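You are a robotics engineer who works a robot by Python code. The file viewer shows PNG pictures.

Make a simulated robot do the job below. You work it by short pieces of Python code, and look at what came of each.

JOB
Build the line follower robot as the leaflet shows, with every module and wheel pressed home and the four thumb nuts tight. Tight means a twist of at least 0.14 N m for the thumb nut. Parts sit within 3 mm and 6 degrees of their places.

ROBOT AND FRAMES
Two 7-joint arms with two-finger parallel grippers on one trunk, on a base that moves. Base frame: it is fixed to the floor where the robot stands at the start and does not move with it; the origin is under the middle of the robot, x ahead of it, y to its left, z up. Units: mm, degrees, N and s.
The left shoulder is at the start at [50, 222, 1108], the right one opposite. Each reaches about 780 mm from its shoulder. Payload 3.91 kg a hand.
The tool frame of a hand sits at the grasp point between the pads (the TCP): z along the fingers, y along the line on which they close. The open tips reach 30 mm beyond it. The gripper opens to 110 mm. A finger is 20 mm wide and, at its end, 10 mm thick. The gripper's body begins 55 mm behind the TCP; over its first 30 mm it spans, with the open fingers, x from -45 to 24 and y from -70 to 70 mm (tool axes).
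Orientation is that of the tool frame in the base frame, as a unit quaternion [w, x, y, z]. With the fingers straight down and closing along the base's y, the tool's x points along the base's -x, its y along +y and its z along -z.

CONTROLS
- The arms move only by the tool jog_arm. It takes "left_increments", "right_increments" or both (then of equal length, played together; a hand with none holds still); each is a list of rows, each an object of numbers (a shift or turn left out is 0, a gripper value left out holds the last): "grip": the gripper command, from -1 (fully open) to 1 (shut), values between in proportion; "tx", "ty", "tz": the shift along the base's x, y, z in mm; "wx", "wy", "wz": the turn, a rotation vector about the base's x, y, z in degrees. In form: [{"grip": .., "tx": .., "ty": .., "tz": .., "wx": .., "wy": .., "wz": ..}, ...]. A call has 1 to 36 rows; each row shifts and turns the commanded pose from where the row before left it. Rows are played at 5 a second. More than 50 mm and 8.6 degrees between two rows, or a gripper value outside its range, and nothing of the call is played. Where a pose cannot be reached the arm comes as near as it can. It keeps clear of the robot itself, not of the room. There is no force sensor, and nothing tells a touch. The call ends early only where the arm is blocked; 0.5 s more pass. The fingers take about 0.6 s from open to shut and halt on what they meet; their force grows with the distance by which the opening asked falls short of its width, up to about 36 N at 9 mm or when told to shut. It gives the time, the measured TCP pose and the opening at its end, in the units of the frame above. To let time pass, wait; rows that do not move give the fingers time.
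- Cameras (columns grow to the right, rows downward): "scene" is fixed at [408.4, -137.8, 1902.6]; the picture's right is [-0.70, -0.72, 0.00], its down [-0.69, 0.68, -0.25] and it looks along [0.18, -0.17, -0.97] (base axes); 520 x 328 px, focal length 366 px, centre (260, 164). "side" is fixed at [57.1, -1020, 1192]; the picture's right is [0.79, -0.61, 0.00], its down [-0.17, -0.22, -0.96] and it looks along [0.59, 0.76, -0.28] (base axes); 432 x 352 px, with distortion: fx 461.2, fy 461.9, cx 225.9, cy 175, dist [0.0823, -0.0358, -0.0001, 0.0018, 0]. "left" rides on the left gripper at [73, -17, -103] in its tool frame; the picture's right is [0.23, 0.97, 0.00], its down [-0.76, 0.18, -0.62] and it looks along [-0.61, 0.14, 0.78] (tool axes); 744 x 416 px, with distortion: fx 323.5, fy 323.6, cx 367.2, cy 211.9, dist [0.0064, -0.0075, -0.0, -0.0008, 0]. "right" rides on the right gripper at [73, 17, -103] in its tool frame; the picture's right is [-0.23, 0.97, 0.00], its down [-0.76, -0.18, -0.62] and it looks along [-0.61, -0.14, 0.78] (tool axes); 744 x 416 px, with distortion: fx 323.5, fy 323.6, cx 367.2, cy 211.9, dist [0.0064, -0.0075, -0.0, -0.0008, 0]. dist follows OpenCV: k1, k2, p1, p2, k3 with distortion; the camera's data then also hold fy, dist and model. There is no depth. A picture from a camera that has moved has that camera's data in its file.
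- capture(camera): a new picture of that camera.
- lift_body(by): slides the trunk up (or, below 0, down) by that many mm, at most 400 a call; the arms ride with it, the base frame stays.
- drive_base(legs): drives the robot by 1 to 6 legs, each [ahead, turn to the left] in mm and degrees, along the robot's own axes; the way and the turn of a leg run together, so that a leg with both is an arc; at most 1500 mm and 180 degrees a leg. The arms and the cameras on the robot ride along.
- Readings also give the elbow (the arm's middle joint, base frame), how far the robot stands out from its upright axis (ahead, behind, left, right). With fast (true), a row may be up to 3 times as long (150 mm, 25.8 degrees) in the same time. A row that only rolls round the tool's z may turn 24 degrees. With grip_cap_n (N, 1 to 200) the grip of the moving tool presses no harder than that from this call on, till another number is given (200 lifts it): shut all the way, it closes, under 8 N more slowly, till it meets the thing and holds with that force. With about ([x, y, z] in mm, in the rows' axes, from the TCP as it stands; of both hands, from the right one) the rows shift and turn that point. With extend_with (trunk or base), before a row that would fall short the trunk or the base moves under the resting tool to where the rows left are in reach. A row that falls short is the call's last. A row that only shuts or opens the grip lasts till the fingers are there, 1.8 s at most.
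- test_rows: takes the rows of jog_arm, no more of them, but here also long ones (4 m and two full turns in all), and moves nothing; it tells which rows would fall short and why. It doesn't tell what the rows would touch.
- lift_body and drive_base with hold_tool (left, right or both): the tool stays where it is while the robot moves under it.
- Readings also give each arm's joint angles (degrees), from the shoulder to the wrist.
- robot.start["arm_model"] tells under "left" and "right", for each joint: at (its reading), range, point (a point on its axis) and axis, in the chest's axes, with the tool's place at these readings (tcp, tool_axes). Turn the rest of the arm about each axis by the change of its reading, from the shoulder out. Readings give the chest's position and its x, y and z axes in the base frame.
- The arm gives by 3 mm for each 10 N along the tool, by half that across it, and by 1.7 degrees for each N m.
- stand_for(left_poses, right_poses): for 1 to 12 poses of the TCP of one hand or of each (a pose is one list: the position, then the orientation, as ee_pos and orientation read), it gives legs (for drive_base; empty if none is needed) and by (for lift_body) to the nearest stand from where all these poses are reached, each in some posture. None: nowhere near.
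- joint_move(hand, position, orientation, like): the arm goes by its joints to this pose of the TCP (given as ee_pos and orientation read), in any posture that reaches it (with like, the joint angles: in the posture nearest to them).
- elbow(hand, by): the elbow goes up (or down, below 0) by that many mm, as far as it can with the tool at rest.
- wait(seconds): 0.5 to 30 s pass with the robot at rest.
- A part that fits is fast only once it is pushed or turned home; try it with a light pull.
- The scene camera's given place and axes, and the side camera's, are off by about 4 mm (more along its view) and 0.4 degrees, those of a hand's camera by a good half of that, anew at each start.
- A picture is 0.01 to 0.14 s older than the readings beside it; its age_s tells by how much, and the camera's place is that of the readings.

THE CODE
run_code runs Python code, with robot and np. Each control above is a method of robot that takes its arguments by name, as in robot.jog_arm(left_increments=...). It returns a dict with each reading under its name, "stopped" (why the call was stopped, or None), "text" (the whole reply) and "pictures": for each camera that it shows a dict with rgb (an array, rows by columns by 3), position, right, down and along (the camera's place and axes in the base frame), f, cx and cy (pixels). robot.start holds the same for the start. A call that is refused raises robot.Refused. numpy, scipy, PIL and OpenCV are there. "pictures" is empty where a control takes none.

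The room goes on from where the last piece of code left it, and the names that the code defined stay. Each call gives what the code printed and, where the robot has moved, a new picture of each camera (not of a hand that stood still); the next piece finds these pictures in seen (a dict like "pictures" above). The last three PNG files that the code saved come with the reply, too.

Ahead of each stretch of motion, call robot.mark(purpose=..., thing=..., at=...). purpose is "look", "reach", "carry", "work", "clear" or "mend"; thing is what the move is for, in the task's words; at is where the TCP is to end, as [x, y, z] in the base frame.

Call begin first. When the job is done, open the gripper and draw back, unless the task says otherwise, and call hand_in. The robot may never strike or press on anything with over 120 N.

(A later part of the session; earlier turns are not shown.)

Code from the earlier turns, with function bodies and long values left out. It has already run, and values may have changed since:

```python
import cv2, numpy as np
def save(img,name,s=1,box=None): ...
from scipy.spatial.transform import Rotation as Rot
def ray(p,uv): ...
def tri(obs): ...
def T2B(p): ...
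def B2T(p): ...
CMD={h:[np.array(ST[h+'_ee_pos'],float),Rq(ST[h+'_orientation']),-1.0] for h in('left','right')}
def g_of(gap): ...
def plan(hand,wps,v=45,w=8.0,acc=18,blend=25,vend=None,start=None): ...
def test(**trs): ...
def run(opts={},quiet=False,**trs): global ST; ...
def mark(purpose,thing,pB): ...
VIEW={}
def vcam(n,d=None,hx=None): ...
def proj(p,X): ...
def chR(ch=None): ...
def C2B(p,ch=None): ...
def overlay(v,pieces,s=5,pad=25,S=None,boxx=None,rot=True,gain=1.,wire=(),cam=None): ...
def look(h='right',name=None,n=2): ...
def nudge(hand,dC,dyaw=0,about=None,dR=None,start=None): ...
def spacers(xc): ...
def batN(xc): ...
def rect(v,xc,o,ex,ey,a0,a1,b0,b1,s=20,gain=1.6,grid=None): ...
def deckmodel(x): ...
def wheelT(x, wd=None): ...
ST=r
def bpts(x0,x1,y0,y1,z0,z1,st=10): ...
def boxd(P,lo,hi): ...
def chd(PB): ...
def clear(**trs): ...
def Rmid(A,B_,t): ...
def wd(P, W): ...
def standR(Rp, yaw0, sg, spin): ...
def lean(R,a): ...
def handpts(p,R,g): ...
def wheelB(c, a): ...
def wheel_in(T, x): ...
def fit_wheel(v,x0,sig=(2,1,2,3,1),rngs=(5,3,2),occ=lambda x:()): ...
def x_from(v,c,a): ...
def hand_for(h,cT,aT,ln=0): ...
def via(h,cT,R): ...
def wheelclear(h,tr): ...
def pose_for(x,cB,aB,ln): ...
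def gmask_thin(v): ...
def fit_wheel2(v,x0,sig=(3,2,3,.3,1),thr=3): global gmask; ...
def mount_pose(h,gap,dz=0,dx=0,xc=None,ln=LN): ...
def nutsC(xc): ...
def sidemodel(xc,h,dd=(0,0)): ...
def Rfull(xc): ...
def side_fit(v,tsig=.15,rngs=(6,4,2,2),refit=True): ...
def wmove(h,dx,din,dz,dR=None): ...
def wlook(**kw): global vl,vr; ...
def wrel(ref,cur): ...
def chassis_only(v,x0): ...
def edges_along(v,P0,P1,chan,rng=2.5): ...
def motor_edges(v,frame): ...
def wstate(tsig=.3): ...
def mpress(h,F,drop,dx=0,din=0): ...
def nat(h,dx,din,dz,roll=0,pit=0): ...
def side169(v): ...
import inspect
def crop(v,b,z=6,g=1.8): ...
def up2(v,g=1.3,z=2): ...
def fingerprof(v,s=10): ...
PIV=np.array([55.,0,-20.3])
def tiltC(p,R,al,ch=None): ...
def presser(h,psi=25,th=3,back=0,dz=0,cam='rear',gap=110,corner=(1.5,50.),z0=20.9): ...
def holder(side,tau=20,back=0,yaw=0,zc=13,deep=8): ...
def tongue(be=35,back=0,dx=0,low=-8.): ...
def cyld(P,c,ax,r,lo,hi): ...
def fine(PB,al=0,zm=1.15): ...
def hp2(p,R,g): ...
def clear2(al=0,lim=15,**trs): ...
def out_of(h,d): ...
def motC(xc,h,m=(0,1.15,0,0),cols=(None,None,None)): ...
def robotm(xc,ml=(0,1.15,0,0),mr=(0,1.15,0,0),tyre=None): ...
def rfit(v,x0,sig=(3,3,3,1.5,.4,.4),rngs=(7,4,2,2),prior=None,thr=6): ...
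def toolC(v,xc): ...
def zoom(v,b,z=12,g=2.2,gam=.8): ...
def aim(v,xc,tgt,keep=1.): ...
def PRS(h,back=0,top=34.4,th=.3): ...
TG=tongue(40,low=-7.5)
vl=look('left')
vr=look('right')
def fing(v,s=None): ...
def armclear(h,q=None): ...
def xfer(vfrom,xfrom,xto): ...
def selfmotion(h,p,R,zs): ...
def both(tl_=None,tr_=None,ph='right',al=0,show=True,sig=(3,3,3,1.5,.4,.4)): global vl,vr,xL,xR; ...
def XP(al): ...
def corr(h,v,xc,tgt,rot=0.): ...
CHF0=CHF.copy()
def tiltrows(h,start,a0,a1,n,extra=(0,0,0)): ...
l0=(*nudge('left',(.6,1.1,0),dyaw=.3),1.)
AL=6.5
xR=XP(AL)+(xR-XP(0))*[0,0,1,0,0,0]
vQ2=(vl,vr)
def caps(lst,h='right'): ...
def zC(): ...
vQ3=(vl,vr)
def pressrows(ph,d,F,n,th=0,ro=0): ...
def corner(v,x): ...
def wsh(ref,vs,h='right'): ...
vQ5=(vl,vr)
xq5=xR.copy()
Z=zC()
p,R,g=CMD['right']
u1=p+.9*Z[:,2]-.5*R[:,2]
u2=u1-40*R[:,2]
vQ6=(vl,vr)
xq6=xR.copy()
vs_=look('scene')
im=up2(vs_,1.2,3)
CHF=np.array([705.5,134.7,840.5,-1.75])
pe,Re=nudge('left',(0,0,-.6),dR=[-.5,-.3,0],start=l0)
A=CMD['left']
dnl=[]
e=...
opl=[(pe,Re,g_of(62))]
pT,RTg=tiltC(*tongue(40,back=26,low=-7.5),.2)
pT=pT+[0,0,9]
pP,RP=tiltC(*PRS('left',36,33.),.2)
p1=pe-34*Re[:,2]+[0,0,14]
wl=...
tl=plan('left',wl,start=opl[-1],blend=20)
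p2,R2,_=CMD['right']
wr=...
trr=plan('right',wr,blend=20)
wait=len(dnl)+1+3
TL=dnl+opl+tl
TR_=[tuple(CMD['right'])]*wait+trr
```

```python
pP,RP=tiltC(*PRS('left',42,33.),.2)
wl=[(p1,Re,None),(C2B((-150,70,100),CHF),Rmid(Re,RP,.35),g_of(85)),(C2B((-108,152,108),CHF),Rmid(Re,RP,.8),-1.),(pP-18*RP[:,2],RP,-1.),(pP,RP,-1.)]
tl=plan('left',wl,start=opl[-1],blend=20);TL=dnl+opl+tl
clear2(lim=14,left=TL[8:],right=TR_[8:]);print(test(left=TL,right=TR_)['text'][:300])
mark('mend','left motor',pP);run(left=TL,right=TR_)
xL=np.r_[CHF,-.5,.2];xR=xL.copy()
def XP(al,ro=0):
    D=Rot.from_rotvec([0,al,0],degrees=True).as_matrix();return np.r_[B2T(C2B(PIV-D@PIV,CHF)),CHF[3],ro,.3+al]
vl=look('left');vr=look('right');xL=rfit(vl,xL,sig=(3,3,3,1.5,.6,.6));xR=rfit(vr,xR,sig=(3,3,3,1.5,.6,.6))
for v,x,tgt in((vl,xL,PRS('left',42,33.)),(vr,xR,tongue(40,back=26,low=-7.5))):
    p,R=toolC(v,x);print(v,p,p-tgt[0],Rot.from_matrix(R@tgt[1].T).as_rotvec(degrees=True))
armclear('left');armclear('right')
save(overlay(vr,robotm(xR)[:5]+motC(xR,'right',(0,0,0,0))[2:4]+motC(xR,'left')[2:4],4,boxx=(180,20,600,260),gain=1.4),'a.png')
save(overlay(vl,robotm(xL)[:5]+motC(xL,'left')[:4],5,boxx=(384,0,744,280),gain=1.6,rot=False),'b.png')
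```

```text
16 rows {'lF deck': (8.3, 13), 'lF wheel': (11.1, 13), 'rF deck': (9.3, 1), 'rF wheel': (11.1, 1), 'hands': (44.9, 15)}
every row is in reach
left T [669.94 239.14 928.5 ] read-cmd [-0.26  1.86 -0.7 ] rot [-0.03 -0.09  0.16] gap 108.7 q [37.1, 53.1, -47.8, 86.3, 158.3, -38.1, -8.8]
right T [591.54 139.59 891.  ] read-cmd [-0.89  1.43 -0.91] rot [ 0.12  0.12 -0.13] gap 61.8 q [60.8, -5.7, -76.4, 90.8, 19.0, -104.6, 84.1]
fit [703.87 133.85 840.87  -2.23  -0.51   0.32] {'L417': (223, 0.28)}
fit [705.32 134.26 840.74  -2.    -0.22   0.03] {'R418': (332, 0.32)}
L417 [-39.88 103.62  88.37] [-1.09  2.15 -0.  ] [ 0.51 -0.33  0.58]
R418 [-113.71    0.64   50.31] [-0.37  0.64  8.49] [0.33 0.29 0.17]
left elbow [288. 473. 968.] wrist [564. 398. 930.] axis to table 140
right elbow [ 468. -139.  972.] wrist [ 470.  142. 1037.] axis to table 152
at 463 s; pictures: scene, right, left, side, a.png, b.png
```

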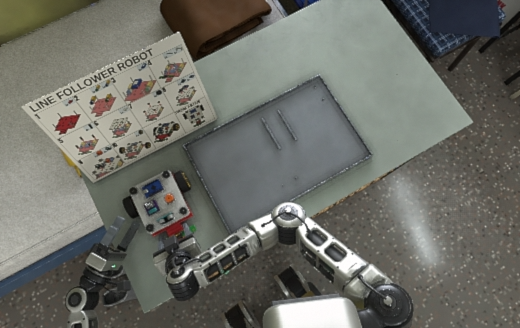

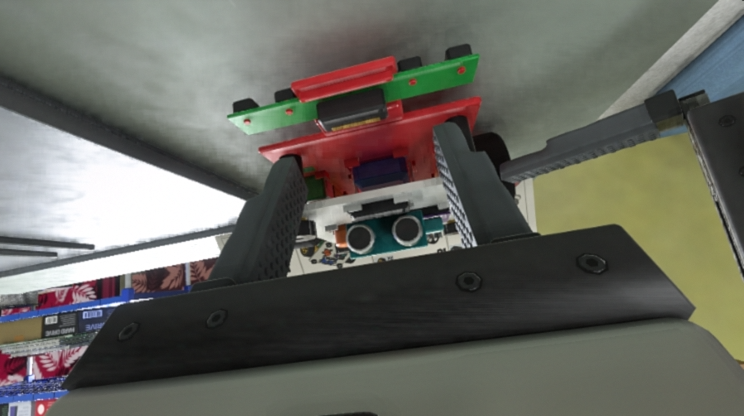

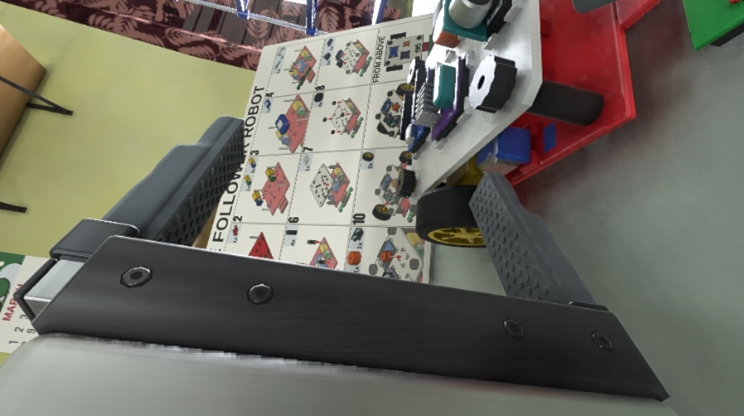

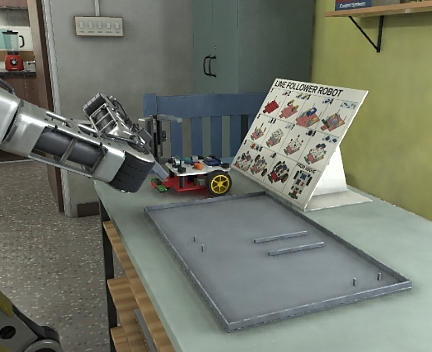

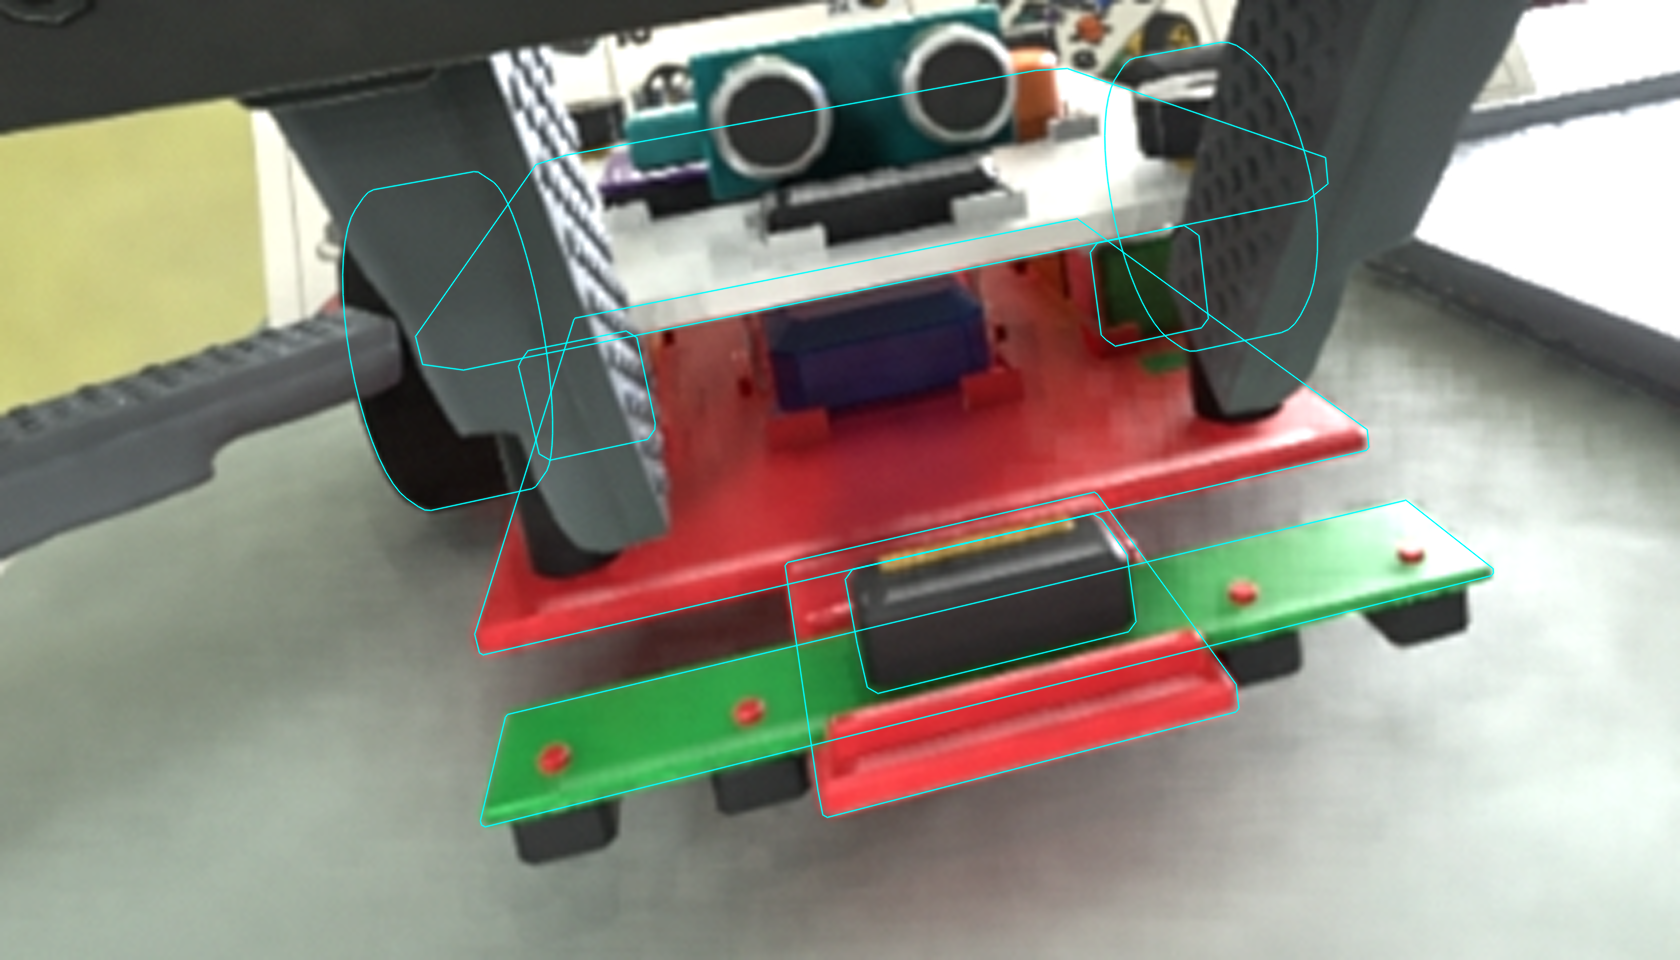

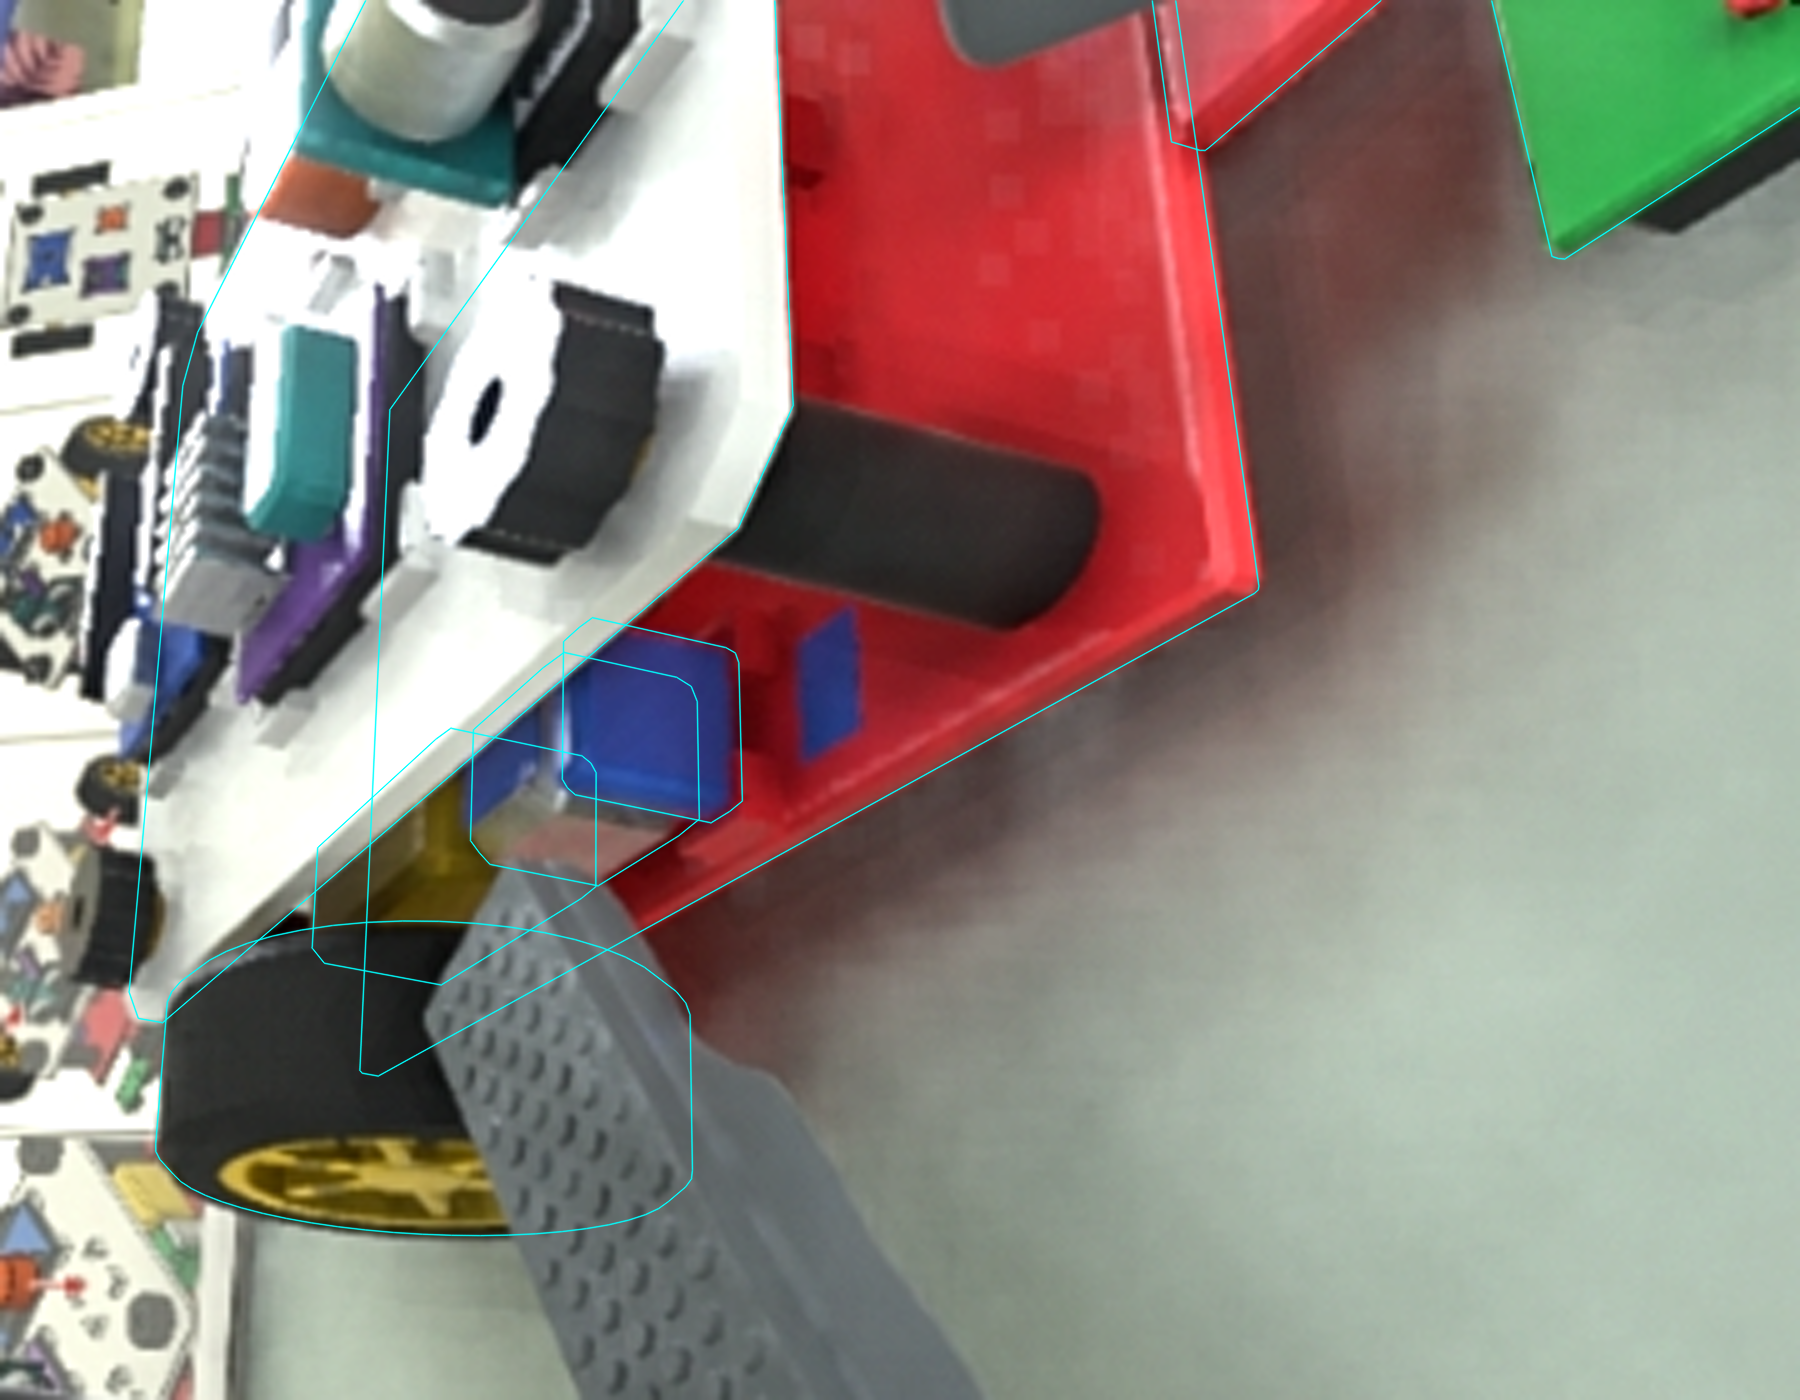

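```python
def PRS(h,back=0,top=34.4,th=.3): return presser(h,35,th=th,cam='front',back=back,corner=(10.2,48.8),z0=top-10,gap=109.0 if h=='left' else 110)
CHF=np.array([704.9,134.1,840.7,-2.05])
gr=aim(vr,xR,TG);gr=(gr[0]+[0,0,-.7],gr[1])
pre=aim(vr,xR,tongue(40,low=-7.5,back=9));pre=(pre[0]+[0,0,2],pre[1])
trr=plan('right',[(*pre,g_of(56)),(*gr,g_of(56))],v=14,acc=8,blend=5,vend=4)
gl=aim(vl,xL,PRS('left',18,33.2));g0=aim(vl,xL,PRS('left',33,32.7))
tl=plan('left',[(*g0,-1.),(*gl,-1.)],v=12,w=3,acc=7,blend=4,vend=4)
clear2(lim=5,left=tl,right=trr);print(test(left=tl,right=trr)['text'][:300])
mark('mend','left motor',gl[0]);run(left=tl,right=trr)
def both(tl_=None,tr_=None,al=0,ro=0,sig=(3,3,3,1.5,.5,.5)):
    global vl,vr,xL,xR
    vl=look('left');vr=look('right');pr=XP(al,ro)
    xL=rfit(vl,xL,prior=pr,sig=sig);xR=rfit(vr,xR,prior=pr,sig=sig)
    for v,x,tgt in((vl,xL,tl_),(vr,xR,tr_)):
        p,R=toolC(v,x);print(v,'in chassis',p,'off',p-tgt[0],Rot.from_matrix(R@tgt[1].T).as_rotvec(degrees=True),'gap',VIEW[v]['gap'])
both(PRS('left',18,33.2),TG,ro=-.45);armclear('left');armclear('right')
save(overlay(vr,robotm(xR)[:5]+xfer(vl,xL,xR)[:2]+xfer(vl,xL,xR)[2:],4,boxx=(180,60,640,260),gain=1.6),'a.png')
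save(overlay(vl,robotm(xL)[:3]+motC(xL,'left')[2:4]+fing(vl),6,boxx=(404,40,684,310),gain=1.8,rot=False),'b.png')
save(fingerprof(vl),'c.png')
```

```text
5 rows {'lF deck': (2.1, 4), 'lF can': (2.0, 2), 'lF gear': (2.8, 4), 'lF wheel': (1.8, 4), 'rF plate': (1.6, 4), 'rF board': (3.4, 4), 'hands': (24.9, 4)}
every row is in reach
left T [684.12 217.02 928.5 ] read-cmd [ 0.21  1.79 -0.39] rot [ 0.12 -0.23  0.25] gap 108.7 q [36.3, 46.7, -43.0, 84.2, 148.0, -38.5, -1.7]
right T [607.89 137.16 861.5 ] read-cmd [-1.58  0.34 -1.31] rot [0.3  0.13 0.21] gap 55.8 q [60.1, -4.8, -78.8, 86.4, 18.3, -98.8, 84.5]
fit [703.31 134.19 841.14  -2.31  -0.63   0.53] {'L419': (160, 0.19)}
fit [705.71 134.22 839.89  -1.76  -0.12  -0.02] {'R420': (259, 0.46)}
L419 in chassis [-24.27  81.66  87.98] off [ 1.06 -0.44  0.03] [ 0.3  -0.31  0.16] gap 108.7
R420 in chassis [-97.14   0.33  21.64] off [-0.52  0.33 -0.27] [0.11 0.07 0.05] gap 55.8
left elbow [303. 453. 947.] wrist [581. 377. 929.] axis to table 127
right elbow [ 468. -143.  967.] wrist [ 487.  142. 1008.] axis to table 147
at 464 s; pictures: scene, right, left, side, a.png, b.png, c.png
```

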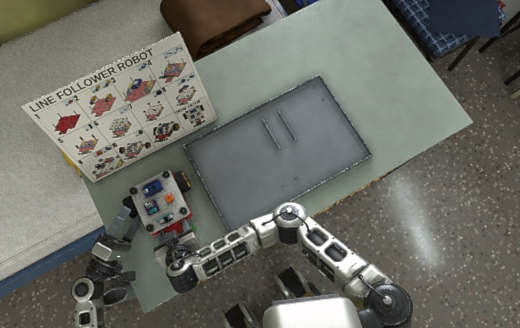

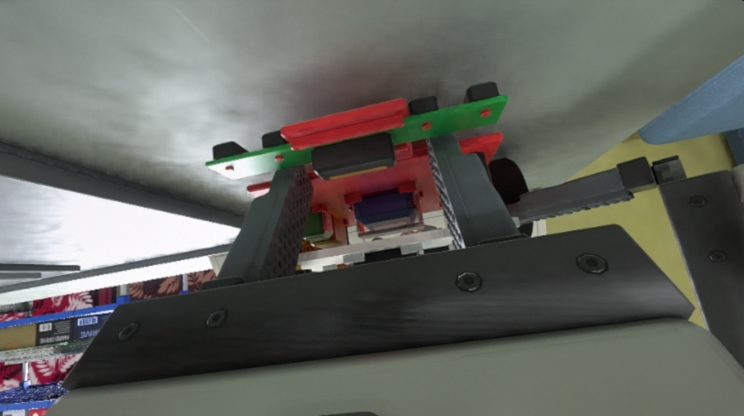

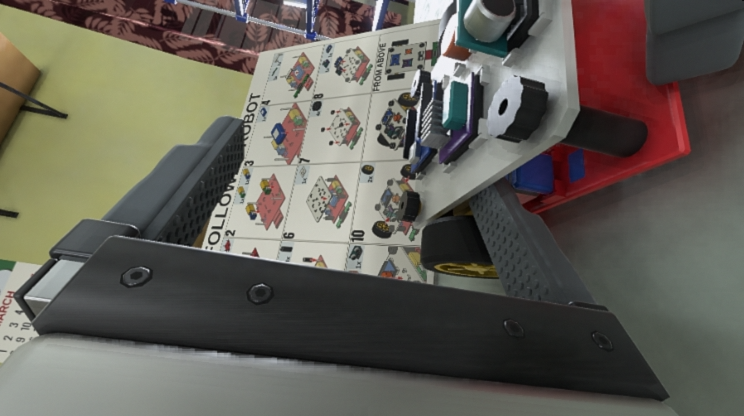

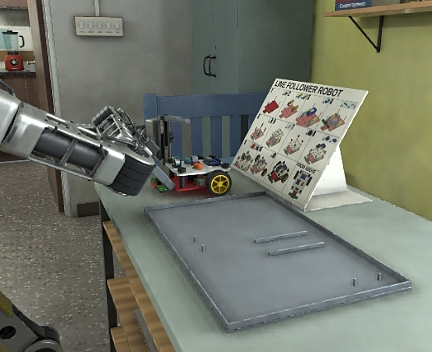

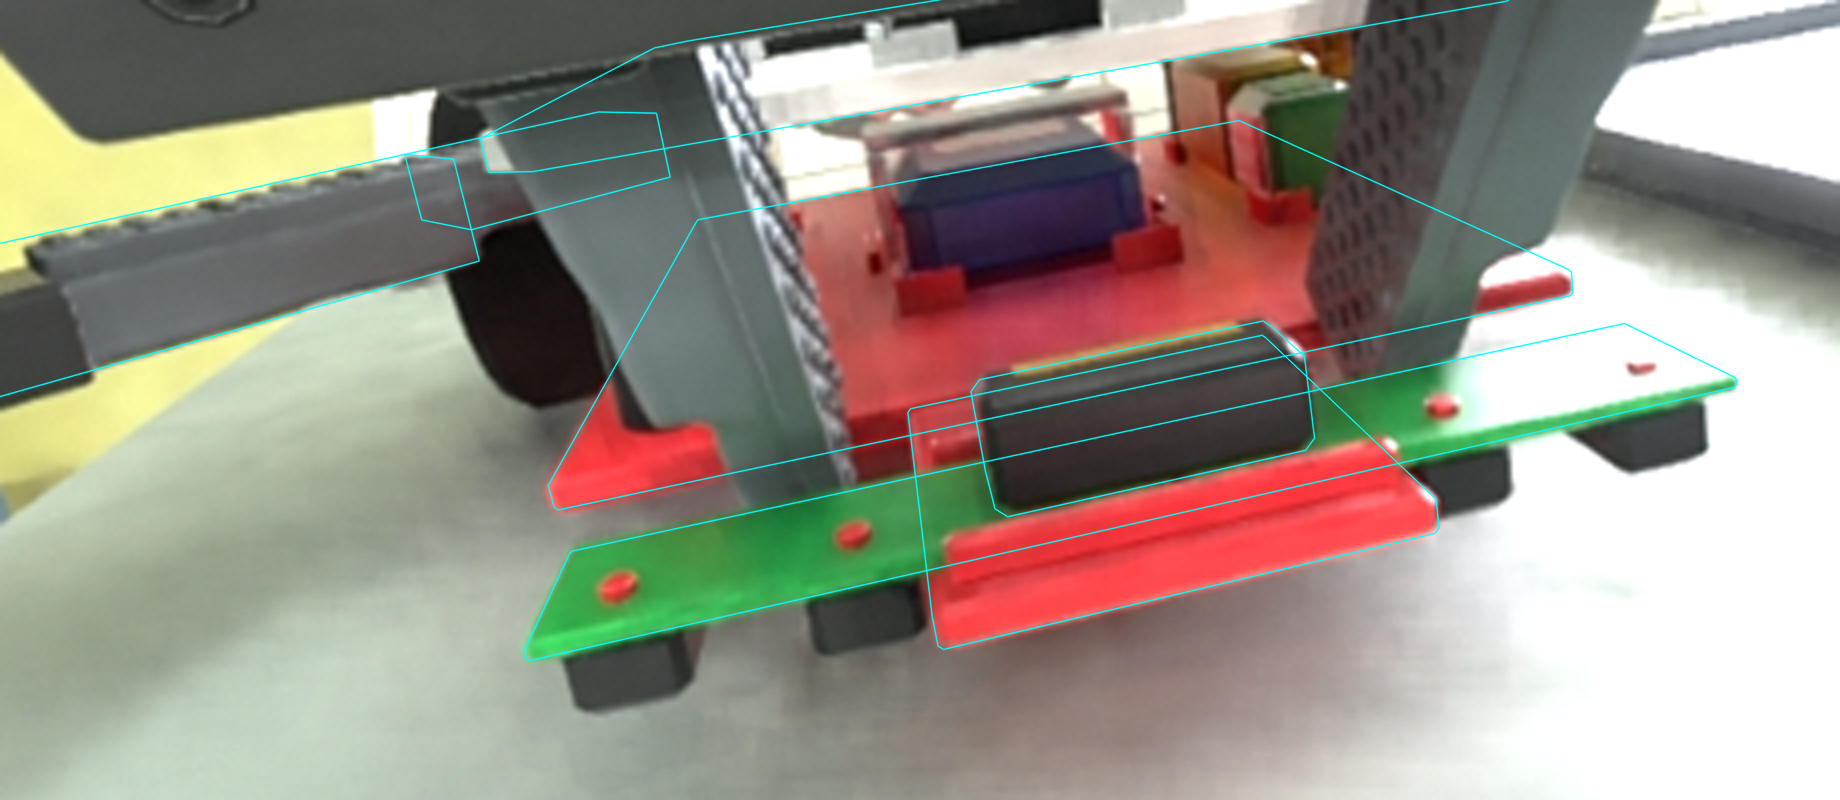

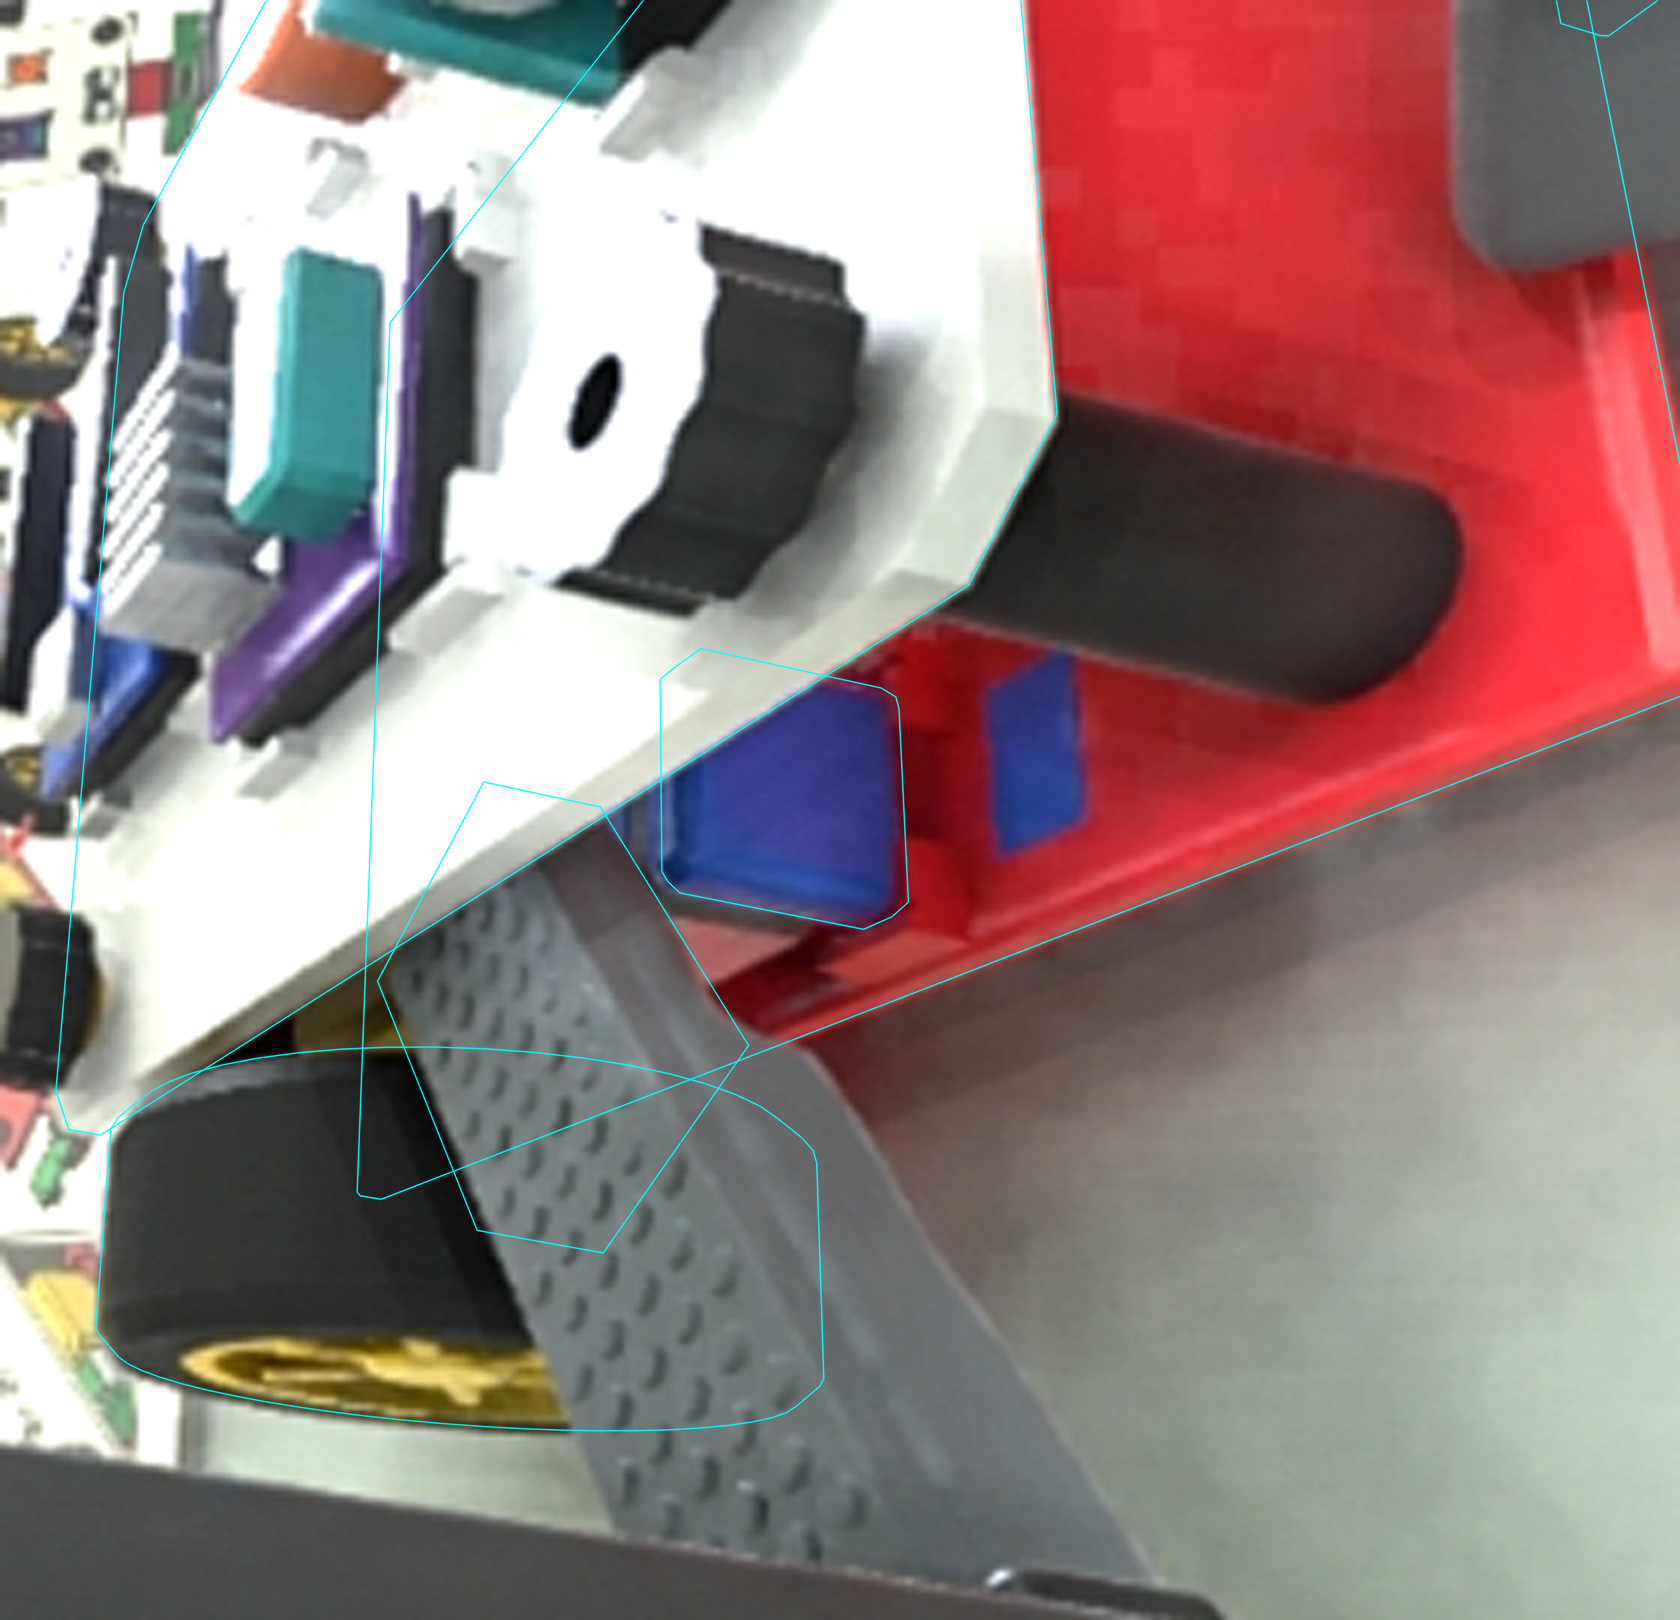

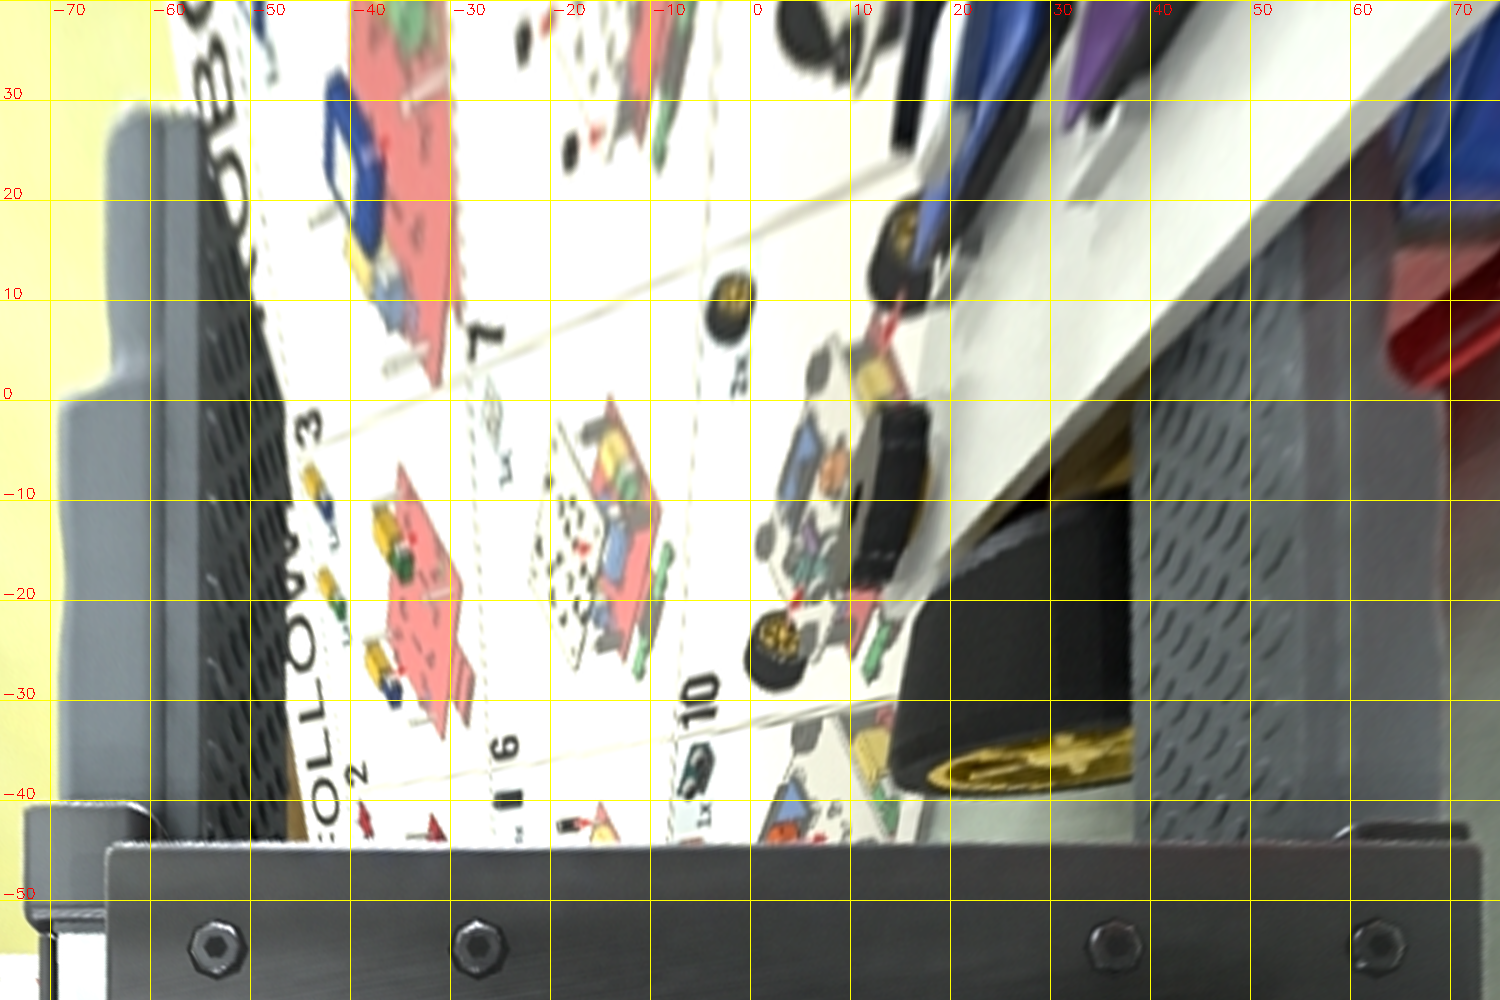

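```python
pr_=nudge('right',(.5,-.3,0))
gl=nudge('left',(-.9,0,1.3))
mark('mend','chassis tongue',pr_[0])
run(right=[(*pr_,g_of(47)),(*pr_,1.),(*pr_,1.)],left=plan('left',[(*gl,-1.)],v=1,acc=1))
both(PRS('left',18,34.55),TG,ro=-.45);vU0=(vl,vr);xu0=xL.copy()
```

```text
right T [609.96 136.77 862.9 ] read-cmd [-0.    0.27  0.09] rot [0.31 0.03 0.22] gap 43.1 q [60.0, -4.7, -78.8, 86.2, 18.3, -98.5, 84.4]
left T [681.66 216.17 929.2 ] read-cmd [-1.35  0.92 -0.99] rot [ 0.12 -0.23  0.25] gap 108.7 q [33.8, 45.2, -38.6, 84.6, 142.9, -39.8, 1.6]
fit [703.43 133.77 841.03  -2.38  -0.65   0.46] {'L421': (166, 0.16)}
fit [705.96 133.62 840.94  -1.81  -0.15  -0.03] {'R422': (259, 0.47)}
L421 in chassis [-25.67  81.67  89.03] off [-0.35 -0.44 -0.27] [ 0.3  -0.25  0.2 ] gap 108.7
R422 in chassis [-96.19  -0.23  21.42] off [ 0.43 -0.23 -0.49] [0.11 0.05 0.09] gap 43.1
at 466 s; pictures: scene, right, side
```

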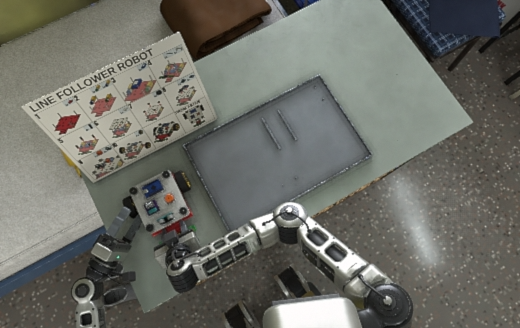

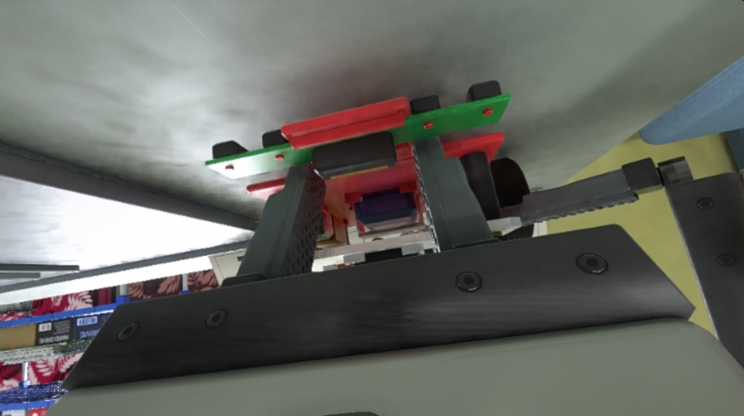

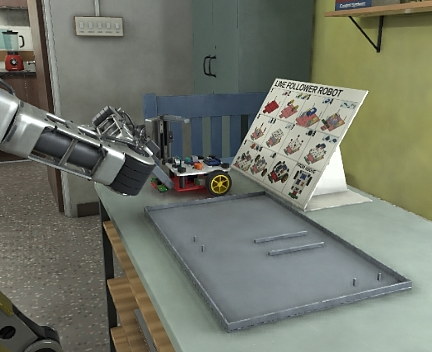

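```python
gl=corr('left',vl,xL,PRS('left',1,34.55))
mark('mend','left motor',gl[0])
run(left=plan('left',[(*gl,-1.)],v=4,acc=3))
both(PRS('left',0,34.55),TG,ro=-.45);armclear('left');vU1=(vl,vr);xu1=xL.copy()
def corner(v,x):
    p,R=toolC(v,x);up=R[:,1]*np.sign(R[2,1]);return p+30*R[:,2]-(10+VIEW[v]['gap']/2)*up-10*R[:,0]
print(corner(vl,xL))
save(caps([(vU0[0],xu0),(vU1[0],xu1)],'left'),'a.png')
```

```text
left T [691.09 203.86 930.3 ] read-cmd [-1.45  2.5  -0.15] rot [ 0.12 -0.23  0.25] gap 108.7 q [35.6, 43.0, -39.9, 83.4, 141.4, -38.7, 2.5]
fit [703.42 133.32 840.96  -2.44  -0.65   0.68] {'L423': (195, 0.2)}
fit [706.03 133.51 840.95  -1.88  -0.14  -0.04] {'R424': (265, 0.46)}
L423 in chassis [-16.87  68.95  89.29] off [-1.87  1.59  0.08] [ 0.29 -0.43  0.3 ] gap 108.7
R424 in chassis [-96.2   -0.24  21.41] off [ 0.43 -0.24 -0.5 ] [0.12 0.06 0.08] gap 43.1
left elbow [311. 440. 937.] wrist [589. 364. 931.] axis to table 123
[ 8.92 50.85 24.88]
at 467 s; pictures: scene, left, side, a.png
```

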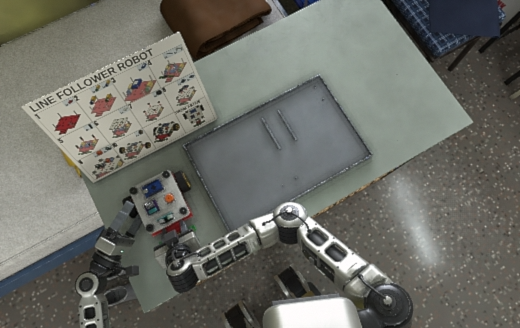

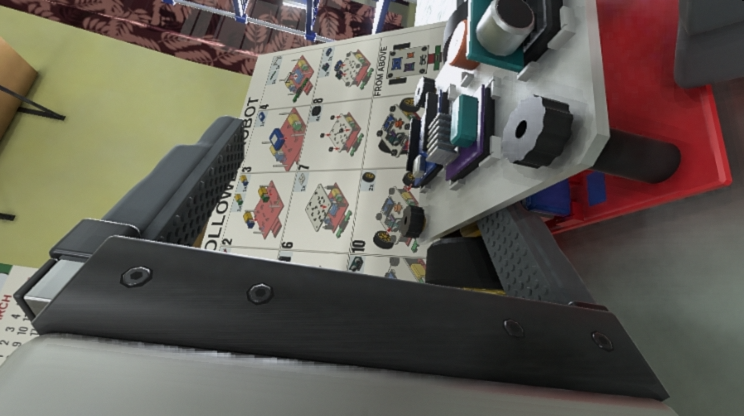

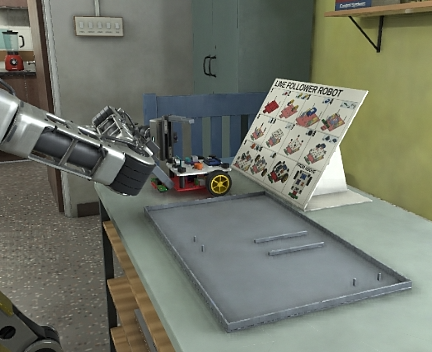

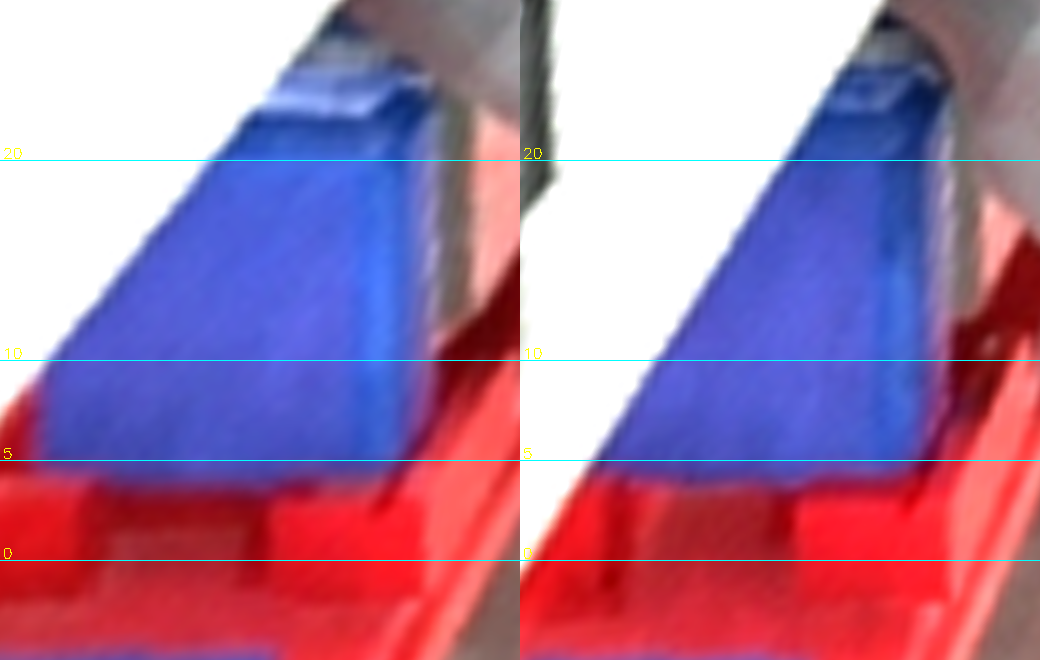

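```python
CHF=np.array([704.8,133.5,840.6,-2.1])
def tiltrows(start,al,n,extra=(0,0,0),ro=0,rolate=False):
    pv=C2B(PIV+[0,47,0],CHF);p,R,g=start;out=[]
    for k in range(1,n+1):
        t=k/n;s=t*t*(3-2*t)*.6+t*.4;sr=min(1,2*s) if not rolate else max(0,2*s-1)
        D=Rot.from_rotvec(chR(CHF)@[ro*sr,al*s,0],degrees=True).as_matrix()
        out.append((pv+D@(p+chR(CHF)@np.array(extra,float)*s-pv),D@R,g))
    return out
r0=tuple(CMD['right']);l0=tuple(CMD['left'])
trr=tiltrows(r0,AL+.3,7,(0,0,.8),ro=.45);tl=tiltrows(l0,AL+.3,7,(.4,-.7,-1.0),ro=.45)
print(test(left=tl,right=trr)['text'][:200]);mark('mend','left motor',tl[-1][0])
run(left=tl,right=trr)
xL=XP(AL);xR=XP(AL);xL[0]-=1.4
both(PRS('left',0,34.55),TG,al=AL,sig=(3,3,3,1.5,1,1));armclear('left');vU2=(vl,vr);xu2=xL.copy();print(corner(vl,xL))
save(caps([(vU1[0],xu1),(vU2[0],xu2)],'left'),'a.png')
save(overlay(vr,robotm(xR)[:5]+motC(xR,'left',(0,0,0,0))[3:4],4,boxx=(180,60,640,260),gain=1.6),'b.png')
```

```text
every row is in reach
left T [704.68 201.32 937.5 ] read-cmd [-1.61  2.06  0.46] rot [-0.12 -0.61 -0.21] gap 108.4 q [42.4, 43.8, -45.7, 81.4, 138.7, -38.5, 13.2]
right T [615.07 136.98 878.6 ] read-cmd [-1.03  1.11 -2.07] rot [ 0.01 -0.4   0.2 ] gap 43.1 q [61.8, -5.5, -73.4, 84.0, 24.8, -100.3, 80.1]
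fit [706.4  132.89 848.36  -2.37  -0.58   6.79] {'L425': (189, 0.18)}
fit [713.04 134.98 845.63  -2.12   0.01   5.6 ] {'R426': (231, 0.35)}
L425 in chassis [-15.29  67.59  88.39] off [-0.29  0.23 -0.82] [ 0.47 -0.01 -0.16] gap 108.4
R426 in chassis [-99.94  -1.71  23.6 ] off [-3.32 -1.71  1.69] [0.08 0.75 0.43] gap 43.1
left elbow [328. 443. 955.] wrist [605. 362. 952.] axis to table 141
[ 9.87 49.49 23.89]
at 469 s; pictures: scene, right, left, side, a.png, b.png
```

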